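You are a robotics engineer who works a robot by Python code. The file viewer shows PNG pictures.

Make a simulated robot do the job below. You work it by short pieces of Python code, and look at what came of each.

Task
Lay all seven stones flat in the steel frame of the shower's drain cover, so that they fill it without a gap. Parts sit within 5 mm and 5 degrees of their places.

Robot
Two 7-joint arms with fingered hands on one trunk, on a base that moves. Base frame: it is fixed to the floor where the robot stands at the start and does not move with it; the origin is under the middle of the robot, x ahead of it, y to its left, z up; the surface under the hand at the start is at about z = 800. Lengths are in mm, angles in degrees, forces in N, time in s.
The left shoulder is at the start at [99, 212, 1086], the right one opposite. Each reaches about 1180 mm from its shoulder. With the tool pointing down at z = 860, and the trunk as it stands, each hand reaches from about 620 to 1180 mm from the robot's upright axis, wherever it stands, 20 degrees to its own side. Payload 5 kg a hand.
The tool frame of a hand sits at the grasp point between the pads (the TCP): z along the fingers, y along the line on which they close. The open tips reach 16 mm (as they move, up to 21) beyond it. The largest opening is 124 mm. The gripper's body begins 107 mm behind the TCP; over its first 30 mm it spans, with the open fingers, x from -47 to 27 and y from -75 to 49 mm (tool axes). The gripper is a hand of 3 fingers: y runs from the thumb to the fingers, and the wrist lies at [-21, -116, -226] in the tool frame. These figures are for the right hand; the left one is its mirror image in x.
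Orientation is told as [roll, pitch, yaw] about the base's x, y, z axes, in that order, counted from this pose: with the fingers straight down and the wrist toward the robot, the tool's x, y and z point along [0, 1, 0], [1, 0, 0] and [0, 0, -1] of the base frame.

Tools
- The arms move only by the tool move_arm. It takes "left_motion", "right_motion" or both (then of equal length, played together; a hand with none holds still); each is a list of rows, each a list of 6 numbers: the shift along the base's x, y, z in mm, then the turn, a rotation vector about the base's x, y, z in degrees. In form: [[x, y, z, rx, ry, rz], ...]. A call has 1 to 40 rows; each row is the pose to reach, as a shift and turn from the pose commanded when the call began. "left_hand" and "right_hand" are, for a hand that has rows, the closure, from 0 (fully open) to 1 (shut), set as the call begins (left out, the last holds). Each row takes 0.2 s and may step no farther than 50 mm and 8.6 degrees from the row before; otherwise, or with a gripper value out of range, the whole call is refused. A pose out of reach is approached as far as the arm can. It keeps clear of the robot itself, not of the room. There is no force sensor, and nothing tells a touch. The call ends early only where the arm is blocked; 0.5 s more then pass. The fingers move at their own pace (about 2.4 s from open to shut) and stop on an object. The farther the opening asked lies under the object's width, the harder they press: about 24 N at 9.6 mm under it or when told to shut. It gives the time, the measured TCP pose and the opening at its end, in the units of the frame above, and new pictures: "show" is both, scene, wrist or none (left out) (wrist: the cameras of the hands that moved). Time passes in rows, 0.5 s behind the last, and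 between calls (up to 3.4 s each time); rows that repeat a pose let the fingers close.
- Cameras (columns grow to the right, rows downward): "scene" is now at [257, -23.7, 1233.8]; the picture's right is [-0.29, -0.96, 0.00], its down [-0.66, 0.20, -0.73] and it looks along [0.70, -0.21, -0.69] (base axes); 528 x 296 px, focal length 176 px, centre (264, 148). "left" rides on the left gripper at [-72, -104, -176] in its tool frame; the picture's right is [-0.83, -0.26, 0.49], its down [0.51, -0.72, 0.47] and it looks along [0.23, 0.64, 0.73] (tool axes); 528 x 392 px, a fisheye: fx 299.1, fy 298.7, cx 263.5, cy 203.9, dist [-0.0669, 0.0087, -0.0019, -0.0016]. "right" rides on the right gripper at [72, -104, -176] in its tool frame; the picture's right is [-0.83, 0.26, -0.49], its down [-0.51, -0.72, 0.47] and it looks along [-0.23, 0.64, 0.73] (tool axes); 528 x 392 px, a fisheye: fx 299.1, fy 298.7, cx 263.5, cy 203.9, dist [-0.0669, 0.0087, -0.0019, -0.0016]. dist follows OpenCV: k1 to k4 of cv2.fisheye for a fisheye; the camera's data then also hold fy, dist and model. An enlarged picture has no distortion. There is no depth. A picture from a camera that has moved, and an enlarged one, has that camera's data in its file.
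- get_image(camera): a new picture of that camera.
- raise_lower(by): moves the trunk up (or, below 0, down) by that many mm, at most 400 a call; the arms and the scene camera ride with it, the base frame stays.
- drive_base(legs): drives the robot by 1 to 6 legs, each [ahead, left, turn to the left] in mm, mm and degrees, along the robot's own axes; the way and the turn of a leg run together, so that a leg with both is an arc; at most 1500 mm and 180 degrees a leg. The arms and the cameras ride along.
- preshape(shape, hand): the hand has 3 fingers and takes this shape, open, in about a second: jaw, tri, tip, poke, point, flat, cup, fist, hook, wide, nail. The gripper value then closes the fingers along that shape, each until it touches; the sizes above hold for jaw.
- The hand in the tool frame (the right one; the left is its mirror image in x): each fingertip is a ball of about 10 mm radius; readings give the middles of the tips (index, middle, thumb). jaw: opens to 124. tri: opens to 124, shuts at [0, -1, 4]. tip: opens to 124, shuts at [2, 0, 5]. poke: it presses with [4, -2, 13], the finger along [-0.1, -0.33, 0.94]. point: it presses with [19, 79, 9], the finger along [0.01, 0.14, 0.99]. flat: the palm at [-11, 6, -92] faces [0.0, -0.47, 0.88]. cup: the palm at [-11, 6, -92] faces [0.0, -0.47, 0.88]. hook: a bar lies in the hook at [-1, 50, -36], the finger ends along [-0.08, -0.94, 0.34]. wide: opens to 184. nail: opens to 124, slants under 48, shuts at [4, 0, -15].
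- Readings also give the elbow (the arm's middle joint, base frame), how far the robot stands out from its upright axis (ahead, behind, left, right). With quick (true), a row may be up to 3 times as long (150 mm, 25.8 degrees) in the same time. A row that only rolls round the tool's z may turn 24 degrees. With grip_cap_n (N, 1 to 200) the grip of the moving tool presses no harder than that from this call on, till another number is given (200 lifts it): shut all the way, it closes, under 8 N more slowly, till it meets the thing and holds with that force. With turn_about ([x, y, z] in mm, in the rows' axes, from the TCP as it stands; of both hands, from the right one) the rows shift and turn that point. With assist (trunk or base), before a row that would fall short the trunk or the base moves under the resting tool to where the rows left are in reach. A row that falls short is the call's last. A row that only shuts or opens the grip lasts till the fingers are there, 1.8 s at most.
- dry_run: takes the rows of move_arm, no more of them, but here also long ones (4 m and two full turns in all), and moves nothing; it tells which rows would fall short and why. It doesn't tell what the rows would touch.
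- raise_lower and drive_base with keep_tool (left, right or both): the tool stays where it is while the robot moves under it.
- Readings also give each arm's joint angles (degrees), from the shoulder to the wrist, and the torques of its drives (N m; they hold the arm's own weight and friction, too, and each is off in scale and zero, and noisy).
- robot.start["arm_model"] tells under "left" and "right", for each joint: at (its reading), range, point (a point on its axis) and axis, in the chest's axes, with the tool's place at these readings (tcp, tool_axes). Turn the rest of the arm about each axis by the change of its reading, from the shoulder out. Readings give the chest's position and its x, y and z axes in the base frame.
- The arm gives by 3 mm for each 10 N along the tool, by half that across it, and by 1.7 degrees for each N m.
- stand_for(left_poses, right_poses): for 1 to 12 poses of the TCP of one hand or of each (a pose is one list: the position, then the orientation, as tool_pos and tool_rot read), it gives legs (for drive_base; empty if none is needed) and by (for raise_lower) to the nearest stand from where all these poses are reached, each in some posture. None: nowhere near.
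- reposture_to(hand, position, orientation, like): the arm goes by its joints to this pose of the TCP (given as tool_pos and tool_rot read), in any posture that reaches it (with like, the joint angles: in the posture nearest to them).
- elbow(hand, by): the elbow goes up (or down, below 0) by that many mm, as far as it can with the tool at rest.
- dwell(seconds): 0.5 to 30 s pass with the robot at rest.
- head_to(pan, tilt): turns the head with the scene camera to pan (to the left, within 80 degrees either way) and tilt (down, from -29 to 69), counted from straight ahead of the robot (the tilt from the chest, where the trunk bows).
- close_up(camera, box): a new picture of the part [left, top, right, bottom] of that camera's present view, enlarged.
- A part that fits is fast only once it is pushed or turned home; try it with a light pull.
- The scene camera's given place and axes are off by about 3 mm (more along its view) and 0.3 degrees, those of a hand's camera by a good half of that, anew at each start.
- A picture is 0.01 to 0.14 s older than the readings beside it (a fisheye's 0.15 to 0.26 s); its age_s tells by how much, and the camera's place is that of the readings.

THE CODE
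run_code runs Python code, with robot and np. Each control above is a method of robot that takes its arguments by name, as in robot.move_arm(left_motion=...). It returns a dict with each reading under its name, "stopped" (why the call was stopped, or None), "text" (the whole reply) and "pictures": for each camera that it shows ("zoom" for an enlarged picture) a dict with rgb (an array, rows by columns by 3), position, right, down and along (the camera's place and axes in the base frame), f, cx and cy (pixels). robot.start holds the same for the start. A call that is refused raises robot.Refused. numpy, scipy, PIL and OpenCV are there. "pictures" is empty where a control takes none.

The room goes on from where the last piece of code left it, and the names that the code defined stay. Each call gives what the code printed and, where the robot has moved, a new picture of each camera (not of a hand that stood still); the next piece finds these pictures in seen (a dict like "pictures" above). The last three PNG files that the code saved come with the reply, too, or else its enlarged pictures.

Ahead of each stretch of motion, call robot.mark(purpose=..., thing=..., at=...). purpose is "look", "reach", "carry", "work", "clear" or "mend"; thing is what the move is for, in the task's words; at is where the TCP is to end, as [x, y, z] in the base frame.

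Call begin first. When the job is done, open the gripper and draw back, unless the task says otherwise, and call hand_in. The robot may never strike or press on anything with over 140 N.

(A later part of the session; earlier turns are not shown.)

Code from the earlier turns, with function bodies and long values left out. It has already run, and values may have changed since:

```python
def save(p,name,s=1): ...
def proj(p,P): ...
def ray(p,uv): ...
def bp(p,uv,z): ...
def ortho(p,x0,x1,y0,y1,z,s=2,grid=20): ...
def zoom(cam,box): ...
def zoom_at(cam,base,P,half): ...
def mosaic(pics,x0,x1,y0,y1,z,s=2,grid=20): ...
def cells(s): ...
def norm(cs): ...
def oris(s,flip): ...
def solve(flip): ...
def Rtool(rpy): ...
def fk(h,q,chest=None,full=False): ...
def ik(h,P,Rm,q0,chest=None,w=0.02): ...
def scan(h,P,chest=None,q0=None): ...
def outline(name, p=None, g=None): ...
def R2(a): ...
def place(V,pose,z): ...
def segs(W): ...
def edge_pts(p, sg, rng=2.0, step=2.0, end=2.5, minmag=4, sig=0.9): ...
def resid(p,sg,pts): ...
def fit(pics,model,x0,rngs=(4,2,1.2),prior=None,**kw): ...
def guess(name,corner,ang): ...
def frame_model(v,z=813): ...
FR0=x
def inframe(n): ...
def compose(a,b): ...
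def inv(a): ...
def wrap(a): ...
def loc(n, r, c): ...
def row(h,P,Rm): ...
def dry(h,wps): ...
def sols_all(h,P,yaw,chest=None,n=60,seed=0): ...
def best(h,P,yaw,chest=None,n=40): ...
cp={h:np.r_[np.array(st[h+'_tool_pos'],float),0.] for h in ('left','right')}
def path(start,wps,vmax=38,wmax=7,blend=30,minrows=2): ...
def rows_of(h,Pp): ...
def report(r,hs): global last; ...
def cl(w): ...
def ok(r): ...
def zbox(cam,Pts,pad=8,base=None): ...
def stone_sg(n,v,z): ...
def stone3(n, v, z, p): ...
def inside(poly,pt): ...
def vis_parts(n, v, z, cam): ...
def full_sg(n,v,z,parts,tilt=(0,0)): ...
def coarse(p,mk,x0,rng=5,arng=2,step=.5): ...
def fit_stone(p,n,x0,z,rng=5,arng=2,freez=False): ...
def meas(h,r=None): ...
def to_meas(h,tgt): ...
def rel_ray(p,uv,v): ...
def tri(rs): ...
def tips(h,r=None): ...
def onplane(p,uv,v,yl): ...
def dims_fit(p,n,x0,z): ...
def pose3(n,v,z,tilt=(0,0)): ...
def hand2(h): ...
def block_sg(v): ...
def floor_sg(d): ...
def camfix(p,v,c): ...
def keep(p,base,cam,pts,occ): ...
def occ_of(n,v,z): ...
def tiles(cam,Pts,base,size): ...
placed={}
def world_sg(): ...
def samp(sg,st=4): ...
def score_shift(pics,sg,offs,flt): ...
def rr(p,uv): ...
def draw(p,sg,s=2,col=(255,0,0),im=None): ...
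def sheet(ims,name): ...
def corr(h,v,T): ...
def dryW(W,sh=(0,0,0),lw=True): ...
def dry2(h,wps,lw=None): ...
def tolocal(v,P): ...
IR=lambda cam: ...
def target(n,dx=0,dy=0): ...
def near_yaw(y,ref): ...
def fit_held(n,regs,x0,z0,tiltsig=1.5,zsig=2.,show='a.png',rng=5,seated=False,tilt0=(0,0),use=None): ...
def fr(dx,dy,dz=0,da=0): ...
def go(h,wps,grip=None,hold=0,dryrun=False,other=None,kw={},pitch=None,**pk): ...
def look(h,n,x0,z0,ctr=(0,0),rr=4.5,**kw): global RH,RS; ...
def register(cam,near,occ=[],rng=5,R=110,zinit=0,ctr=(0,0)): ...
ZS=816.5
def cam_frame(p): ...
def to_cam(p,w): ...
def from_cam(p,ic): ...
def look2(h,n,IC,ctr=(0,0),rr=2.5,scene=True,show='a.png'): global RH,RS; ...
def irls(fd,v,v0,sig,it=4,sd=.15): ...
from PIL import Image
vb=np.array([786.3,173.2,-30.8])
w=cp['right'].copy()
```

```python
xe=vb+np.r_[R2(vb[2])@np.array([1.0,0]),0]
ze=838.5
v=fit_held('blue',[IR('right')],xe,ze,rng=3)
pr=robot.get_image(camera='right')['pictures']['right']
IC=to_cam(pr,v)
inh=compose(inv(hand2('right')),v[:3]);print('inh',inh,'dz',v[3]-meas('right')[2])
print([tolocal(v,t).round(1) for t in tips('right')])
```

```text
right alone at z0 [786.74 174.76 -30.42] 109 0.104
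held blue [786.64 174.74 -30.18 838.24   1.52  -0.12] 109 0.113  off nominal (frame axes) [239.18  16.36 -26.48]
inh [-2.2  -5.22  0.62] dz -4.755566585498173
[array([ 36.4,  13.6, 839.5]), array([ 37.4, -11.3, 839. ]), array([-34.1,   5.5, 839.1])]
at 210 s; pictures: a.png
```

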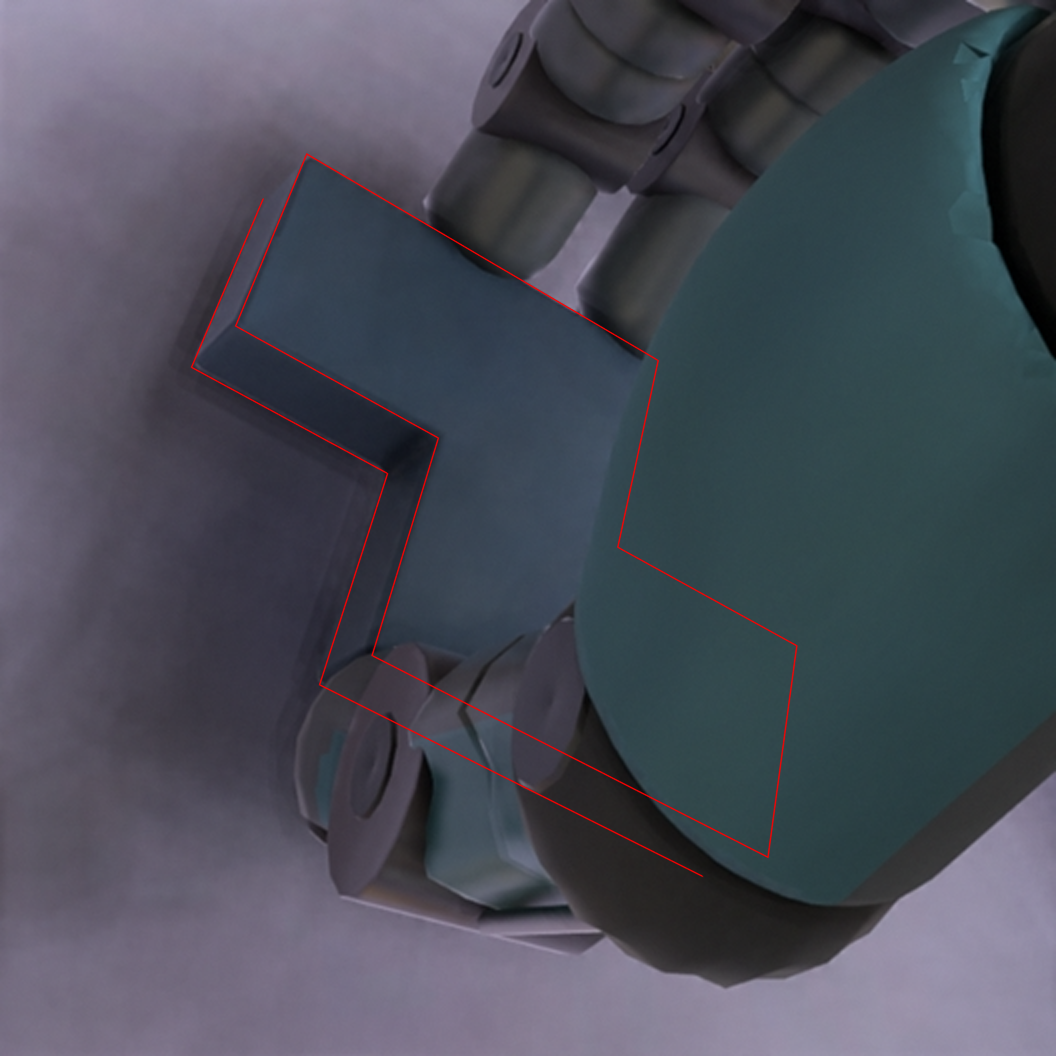

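```python
d=corr('right',v,target('blue',-1.7,0.1));print(d)
W=cp['right']+d;W[2]=838.5
mid=cp['right']+d*0.45;mid[2]=858
pre=W.copy();pre[2]=851;pre[0]+=6
print(W)
go('right',[mid,pre,W],pitch=-6,dryrun=True)
r=go('right',[mid,pre,W],pitch=-6,hold=1,vmax=30)
w_,v_=look2('right','blue',IC,ctr=(-.7,-1.3),rr=2.4)
```

```text
[-243.4     0.98    0.     26.48]
[547.76 179.94 838.5   -4.6 ]
10 rows: every row is in reach
right pos [548.7, 178.3, 838.5] rot [-0.2, -6.0, -4.4] w 49.7 tips [[8.8, 33.9, 4.4], [-16.0, 34.0, 5.8], [-0.1, -36.4, 2.9]] 
  q [147.7, 2.6, -110.5, 124.6, -117.7, 88.3, -49.9] elbow [548.0, -198.8, 1253.8] cmd [547.76 179.94 838.5   -4.6 ]
t 214.8 stopped None chest [82.2, -0.3, 1098.9]
right registered [-0.97 -2.08  0.08 -0.    0.03 -0.1 ] 1022 0.11 6 tiles
  by hand camera and in-hand pose [546.16 174.55  -3.85 836.05   0.69  -4.02]
scene registered [ 0.28  0.11 -0.32  0.   -0.03  0.01] 1661 0.195 3 tiles
   in-hand [546.16 174.55  -3.85 836.05   0.69  -4.02] underside off nominal [0.08 0.89] -0.16 underside z 820.9 826.1
   joint [546.9  174.    -4.03 834.85   1.31  -3.98] underside off nominal [0.84 0.52] -0.33 underside z 819.3 825.3
   343 0.221
at 219 s; pictures: scene, right, a.png
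```

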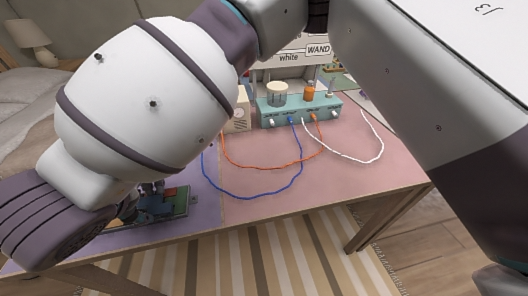

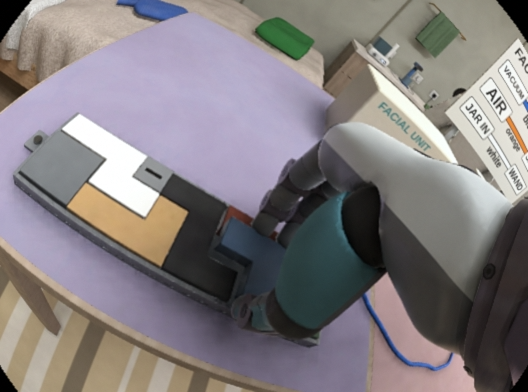

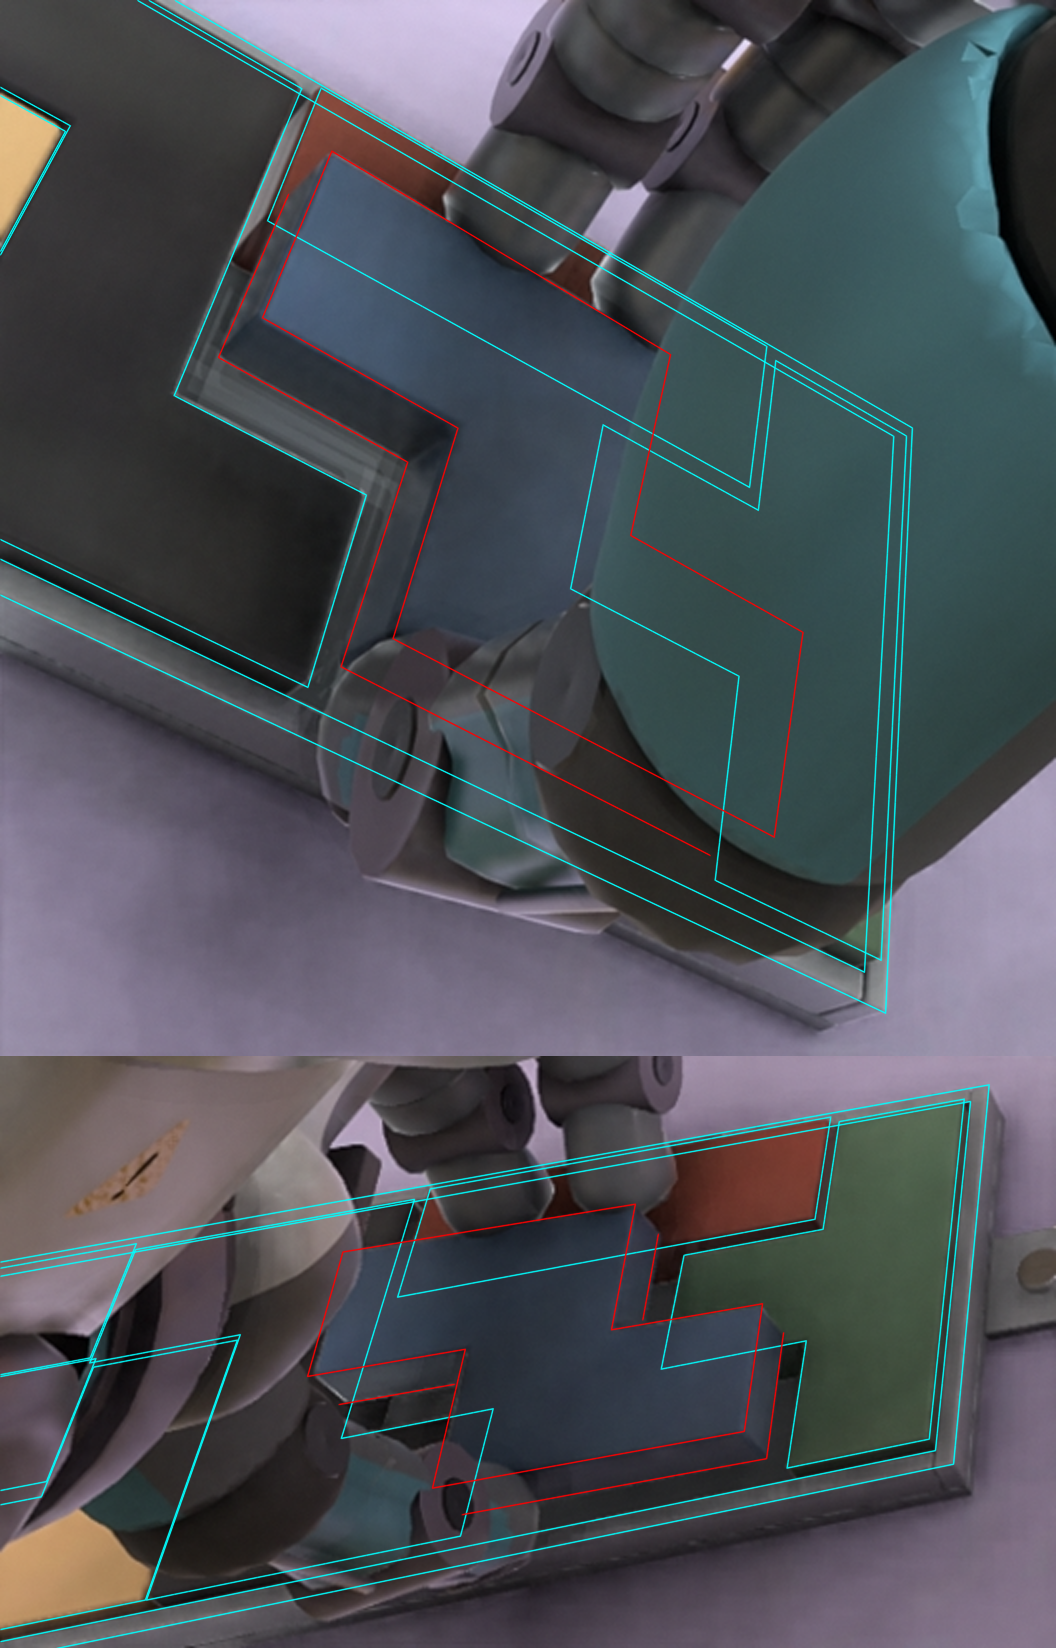

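```python
W=cp['right']+fr(-1.0,-0.4,-4.0,0.3)
r=go('right',[W],hold=1)
w_,v_=look2('right','blue',IC,ctr=(-.9,-2.0),rr=1.8)
```

```text
right pos [548.3, 178.8, 835.7] rot [-0.3, -5.9, -4.4] w 49.1 tips [[8.0, 33.4, 4.7], [-14.5, 33.3, 4.5], [-0.1, -36.4, 2.9]] 
  q [147.3, 2.4, -110.8, 124.5, -118.0, 88.3, -49.7] elbow [550.0, -199.3, 1249.5] cmd [546.73 179.6  834.5   -4.3 ]
t 221.8 stopped None chest [82.1, -0.2, 1098.9]
right registered [-1.4  -0.84  0.97  0.04 -0.05 -0.21] 917 0.189 6 tiles
  by hand camera and in-hand pose [545.22 174.49  -3.95 831.99   0.65  -4.07]
scene registered [ 0.27  0.13 -0.4  -0.01 -0.   -0.04] 1598 0.204 3 tiles
   in-hand [545.22 174.49  -3.95 831.99   0.65  -4.07] underside off nominal [-0.84  0.76] -0.25 underside z 816.9 822.0
   joint [545.78 174.02  -4.15 830.73   1.15  -3.55] underside off nominal [-0.37  0.43] -0.45 underside z 815.5 820.8
   345 0.186
at 226 s; pictures: scene, right, a.png
```

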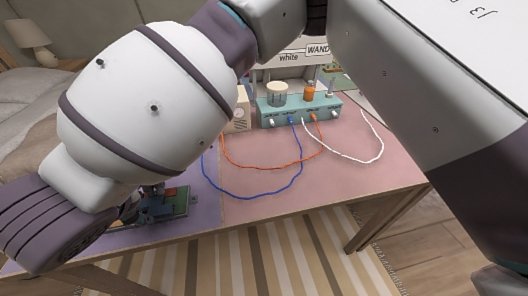

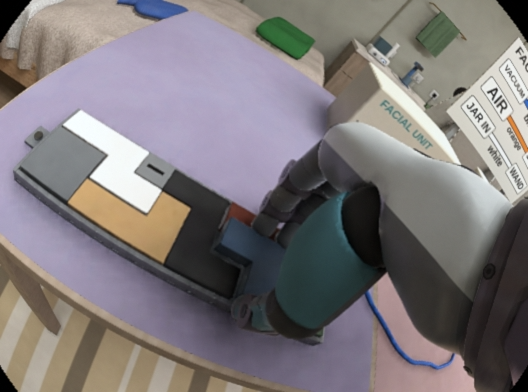

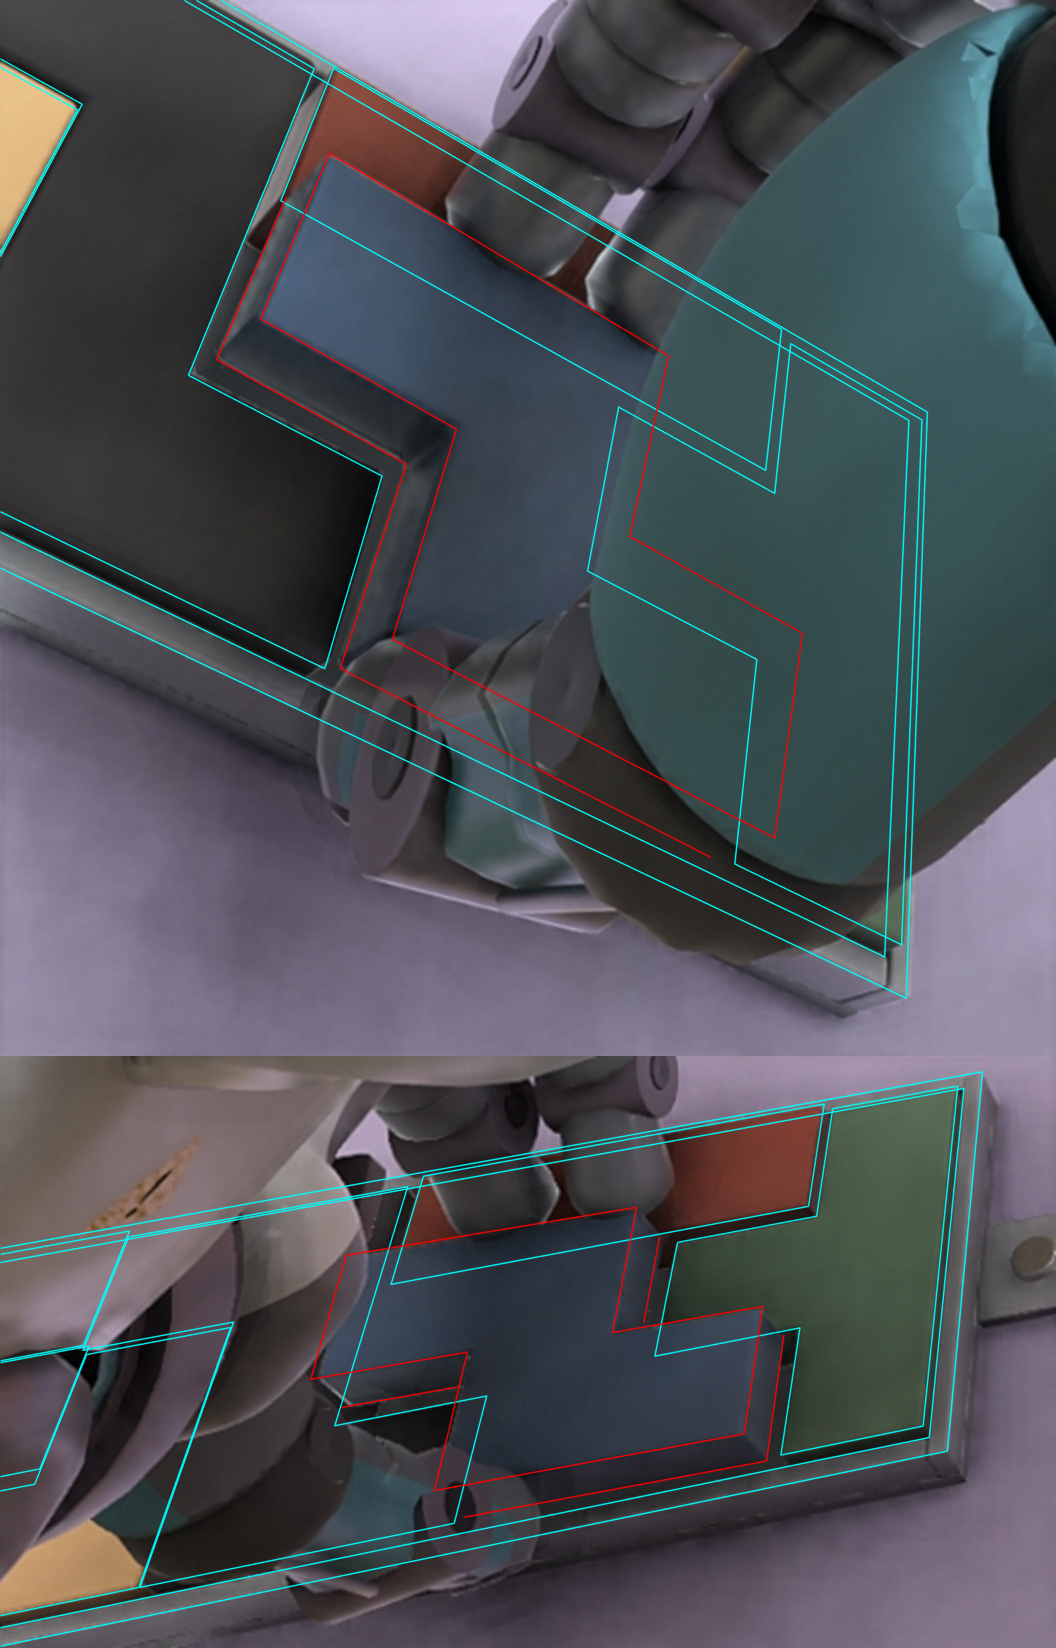

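```python
W=cp['right']+fr(0.1,-0.1,-4.8,0.25)
r=go('right',[W],hold=1)
w_,v_=look2('right','blue',IC,ctr=(-.9,-1.5),rr=1.8)
```

```text
right pos [547.4, 179.9, 831.9] rot [-0.3, -6.0, -3.9] w 49.1 tips [[8.0, 33.4, 4.7], [-14.5, 33.3, 4.5], [-0.1, -36.4, 2.9]] 
  q [147.0, 2.3, -111.2, 124.6, -118.7, 87.9, -49.8] elbow [551.5, -198.0, 1245.4] cmd [546.83 179.5  829.7   -4.05]
t 228.7 stopped None chest [82.0, -0.3, 1098.9]
right registered [ 0.36 -0.2  -1.09 -0.14 -0.06 -0.11] 844 0.1 5 tiles
  by hand camera and in-hand pose [546.6  174.28  -3.33 825.69   0.7   -4.09]
scene registered [ 0.2   0.03 -0.24 -0.01 -0.05 -0.04] 1529 0.226 3 tiles
   in-hand [546.6  174.28  -3.33 825.69   0.7   -4.09] underside off nominal [0.56 0.65] 0.37 underside z 810.5 815.7
   joint [546.47 174.06  -4.42 824.94   0.89  -4.  ] underside off nominal [0.42 0.46] -0.73 underside z 809.7 815.1
   346 0.153
at 233 s; pictures: scene, right, a.png
```

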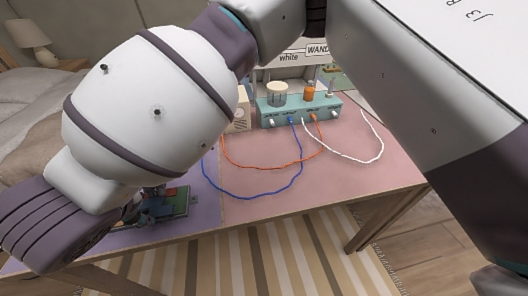

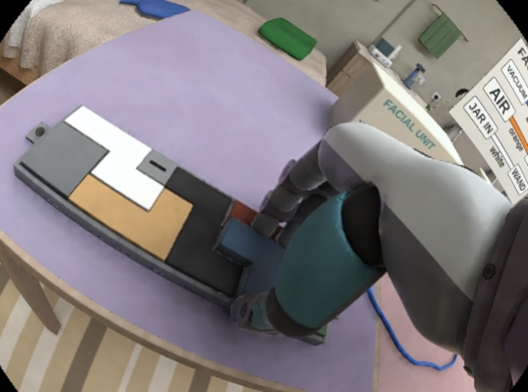

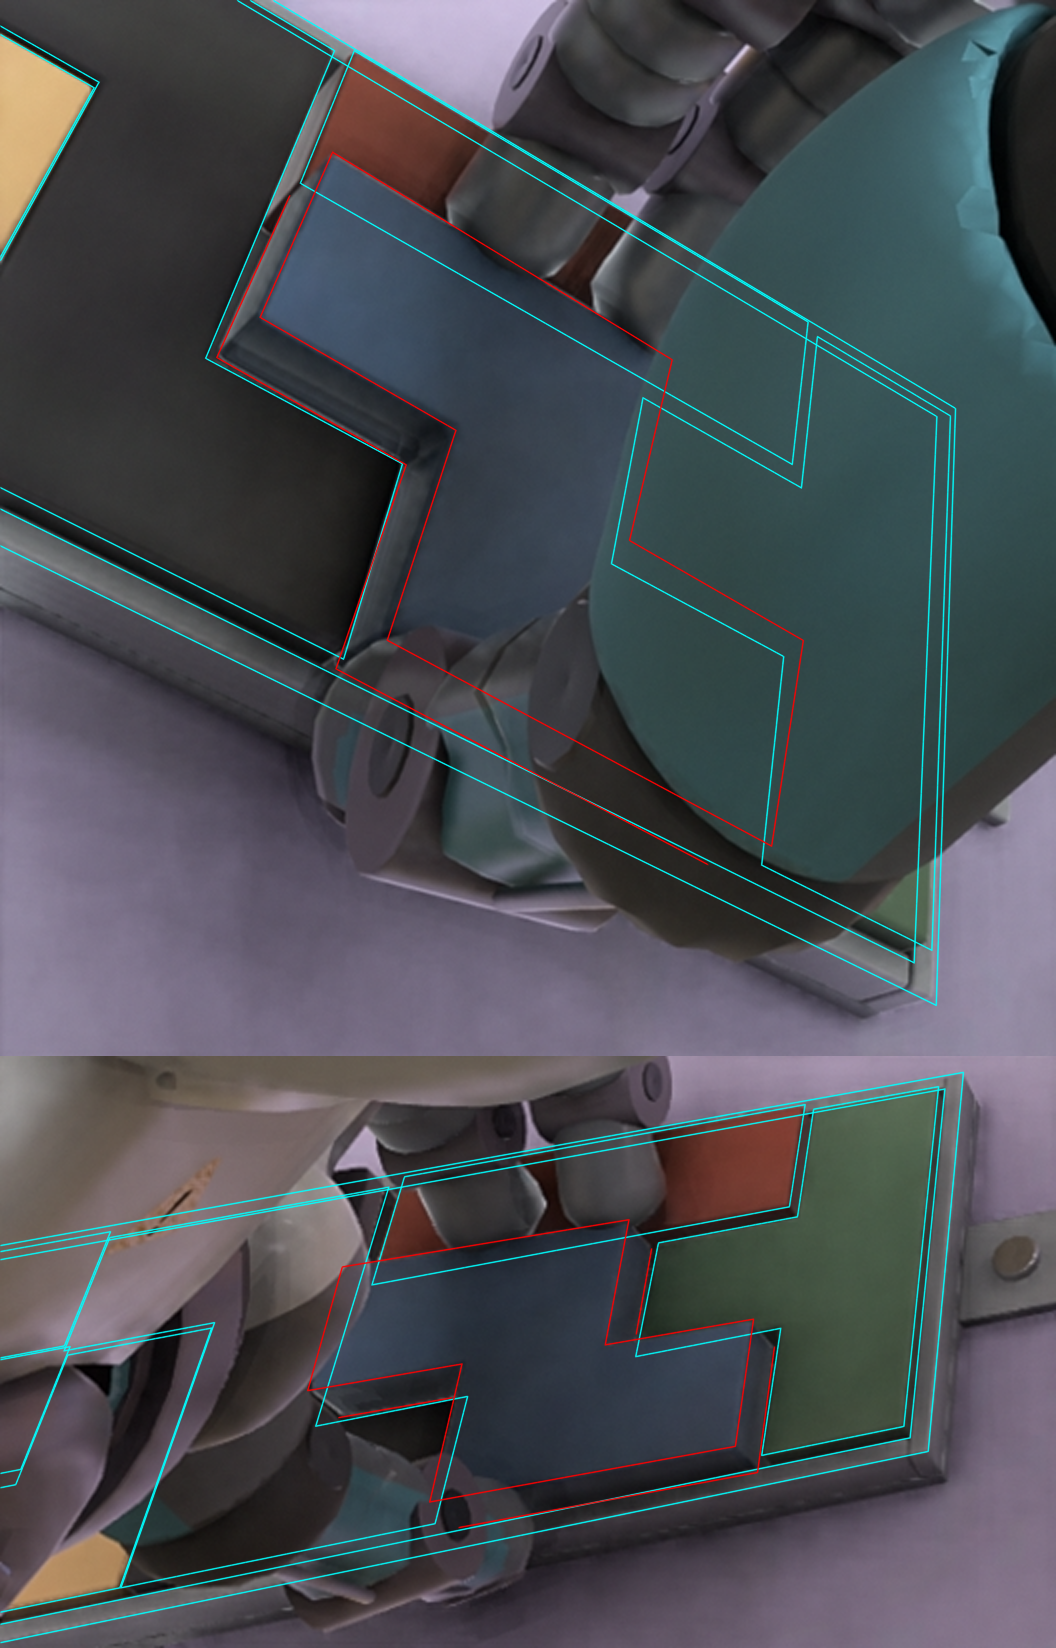

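```python
robot.mark(purpose="clear",thing="blue stone",at=[547,180,830])
r=go('right',[],grip=cl(64),hold=3)
robot.close_up(camera='right',box=[170,180,350,360])
robot.close_up(camera='scene',box=[112,177,200,227])
```

```text
right pos [547.3, 179.9, 831.5] rot [-0.4, -5.9, -3.9] w 64.0 tips [[8.4, 40.9, 5.6], [-15.1, 40.5, 4.8], [-0.1, -42.7, 3.5]] 
  q [147.0, 2.3, -111.2, 124.6, -118.7, 87.9, -49.8] elbow [551.5, -198.0, 1245.4] cmd [546.83 179.5  829.7   -4.05]
t 234.7 stopped None chest [82.0, -0.2, 1098.9]
at 235 s; pictures: scene, right, 824_zoom.png, 825_zoom.png
```

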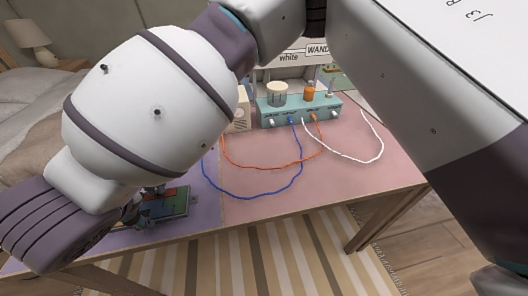

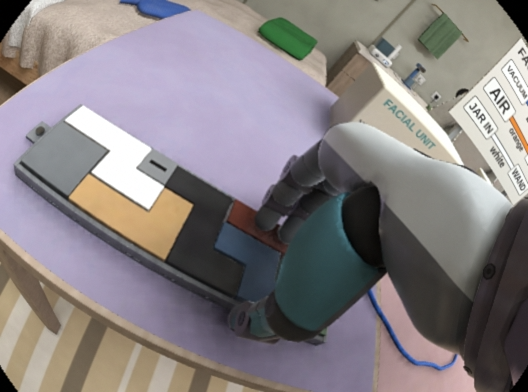

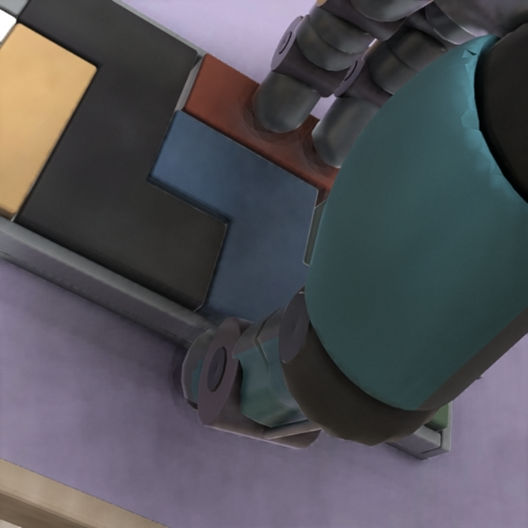

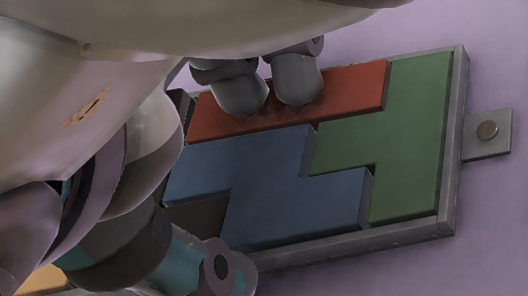

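```python
T=target('blue')
RH=register('right',T,[],ctr=(0,-.5),rng=2.0);RS=register('scene',T,[],rng=1.5)
v=fit_held('blue',[RH,RS],T,ZS,rng=2.4,seated=True)
```

```text
right registered [ 0.34 -0.16 -1.11 -0.1  -0.11 -0.14] 908 0.128 5 tiles
scene registered [-0.08  0.03 -0.08  0.06  0.02 -0.04] 1746 0.233 3 tiles
   right alone at z0 [548.1  175.16  -3.37] 82 0.177
   scene alone at z0 [547.62 175.98  -4.39] 166 0.098
held blue [546.99 175.5   -4.48 817.42  -0.09   0.54] 246 0.103  off nominal (frame axes) [-0.02  1.68 -0.79]
at 242 s; pictures: a.png
```

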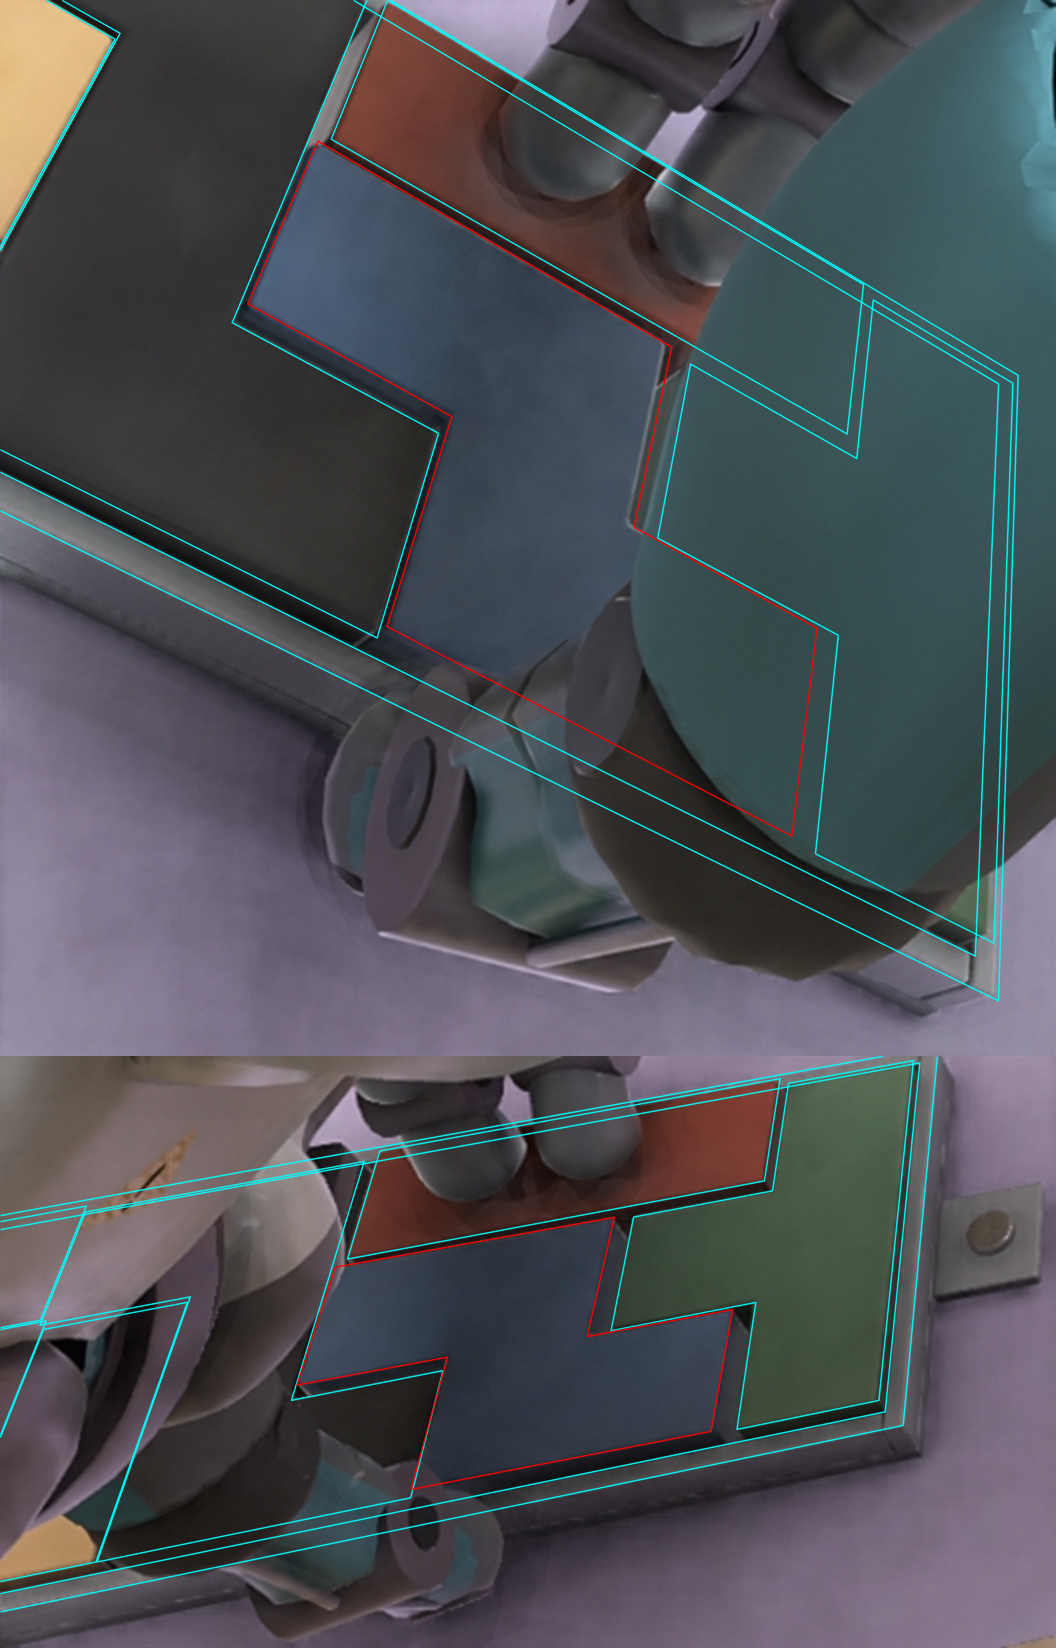

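```python
robot.mark(purpose="clear",thing="drain cover with the seven stones",at=[640,-330,960])
w1=cp['right'].copy();w1[2]=875
wps=[w1,np.array([590,40,930,0.]),np.array([640,-330,960,5.])]
go('right',wps,pitch=-1.2,dryrun=True)
```

```text
18 rows: every row is in reach
at 242 s; pictures: scene
```

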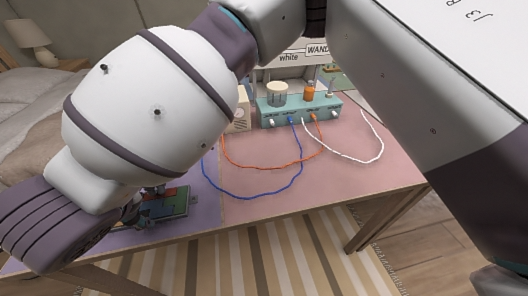

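```python
r=go('right',wps,pitch=-1.2,grip=0.0)
T=np.array(FR0[:3])
RS=register('scene',T,[],rng=1.5)
m=mosaic([camfix(p,RS['v'],RS['c']) for p in RS['pics']],500,640,80,400,ZS,3.2,grid=0)
print(type(m))
save(m,'m.png') if isinstance(m,np.ndarray) else None
robot.close_up(camera='scene',box=[45,172,205,262])
```

```text
right pos [640.2, -330.5, 959.4] rot [0.2, -1.3, 4.8] w 118.5 tips [[8.9, 70.8, 4.3], [-14.8, 71.6, 5.3], [-0.4, -71.9, 2.1]] 
  q [149.5, 79.6, -101.1, 129.5, -107.1, 69.7, -131.3] elbow [213.6, -677.3, 1128.3] cmd [ 640. -330.  960.    5.]
t 247.6 stopped None chest [83.2, 0.1, 1095.4]
scene registered [ 0.19 -0.06 -0.31  0.   -0.06 -0.01] 2614 0.133 3 tiles
<class 'numpy.ndarray'>
at 250 s; pictures: scene, right, m.png
```

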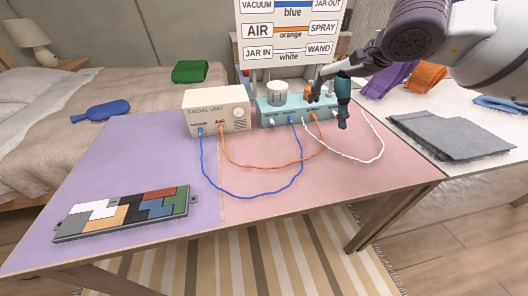

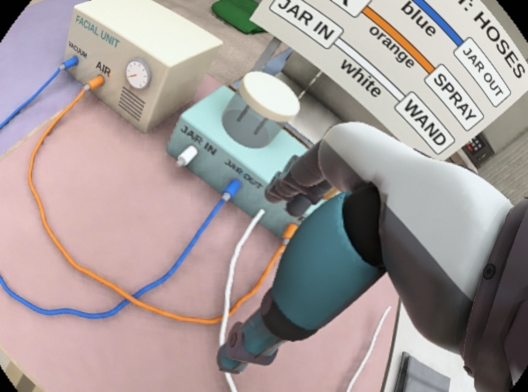

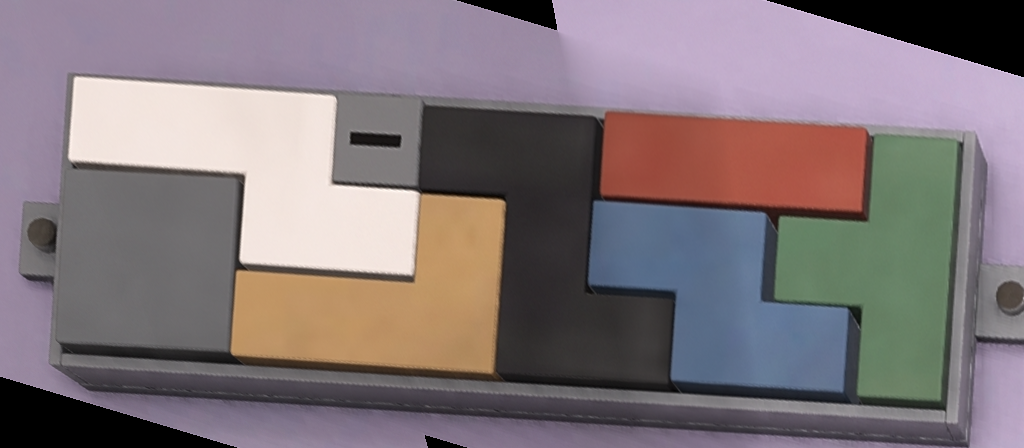

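```python
im=[]
for n in ['grey','white','orange','black','red','blue','green']:
    Tn=target(n)
    x0=np.array(placed[n][:3]) if n in placed else v[:3]
    p0=zbox('scene',place(outline(n),x0,ZS),12,RS['base']);p=camfix(p0,RS['v'],RS['c'])
    x,k,m_=fit([p],lambda u:full_sg(n,u,ZS,[]),x0,rngs=(1.0,.8))
    print(n,'off nominal',(R2(-FR0[2])@(x[:2]-Tn[:2])).round(2),round(wrap(x[2]-Tn[2]),2),k,round(m_,2))
a=robot.close_up(camera='scene',box=[112,177,200,227])['pictures']['zoom']['rgb']
b=robot.close_up(camera='scene',box=[48,192,140,245])['pictures']['zoom']['rgb']
import cv2
a=cv2.resize(a,None,fx=2,fy=2,interpolation=cv2.INTER_CUBIC);b=cv2.resize(b,None,fx=2,fy=2,interpolation=cv2.INTER_CUBIC)
Image.fromarray(np.vstack([a,b])).save('/tmp/fin.png')
```

```text
grey off nominal [ 0.35 -0.03] 0.57 96 0.08
white off nominal [ 0.68 -0.79] -0.52 148 0.04
orange off nominal [-0.57  0.2 ] -0.23 124 0.08
black off nominal [-0.65  1.12] 0.5 148 0.16
red off nominal [ 1.12 -0.26] -0.01 100 0.07
blue off nominal [0.48 1.86] -0.48 120 0.09
green off nominal [-0.51 -0.83] -0.13 120 0.12
at 253 s; pictures: fin.png
```

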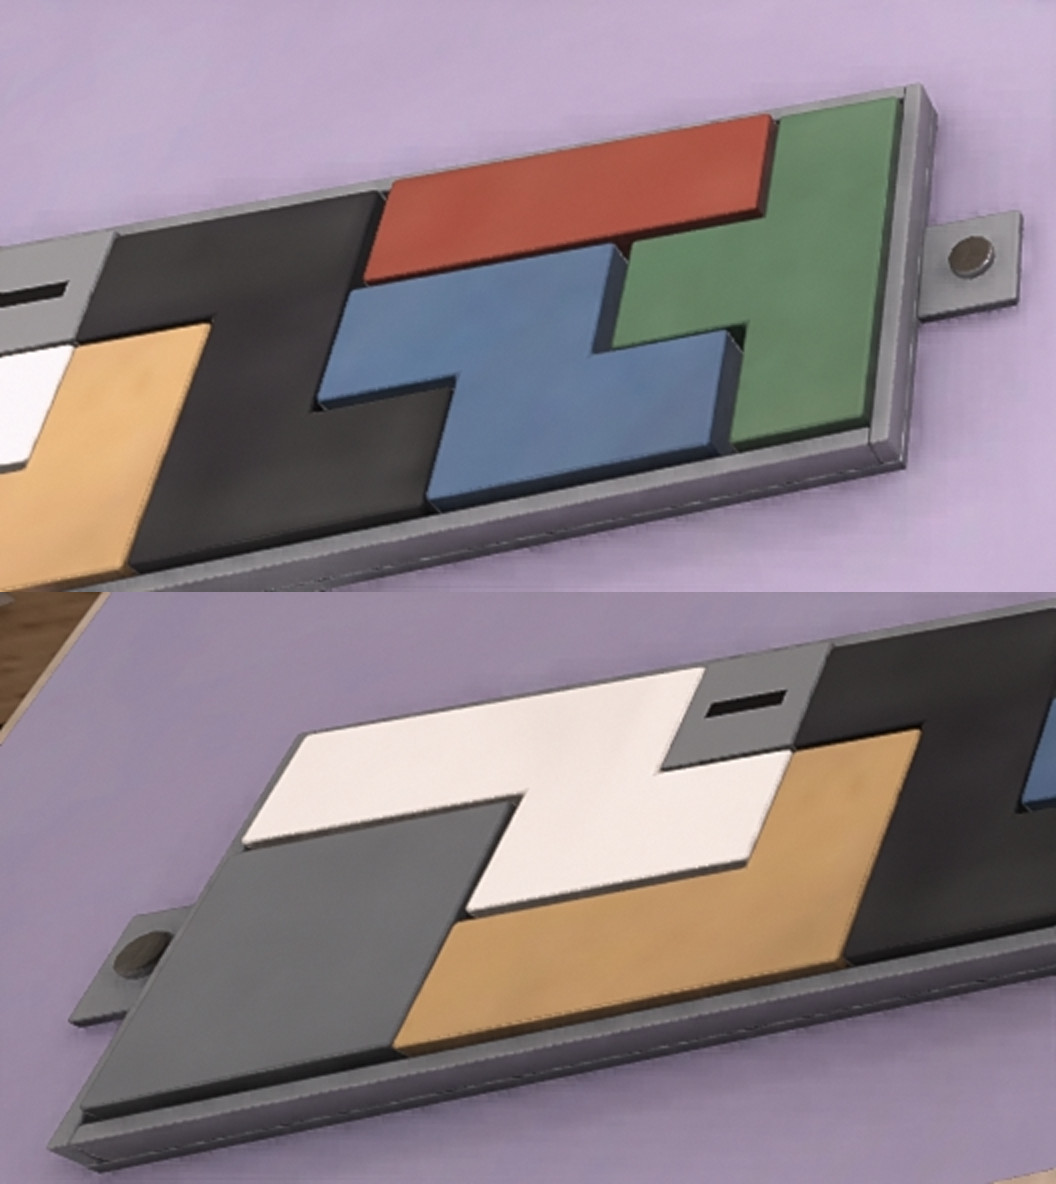

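Request:
hand_in()

```text
Handed in.
```

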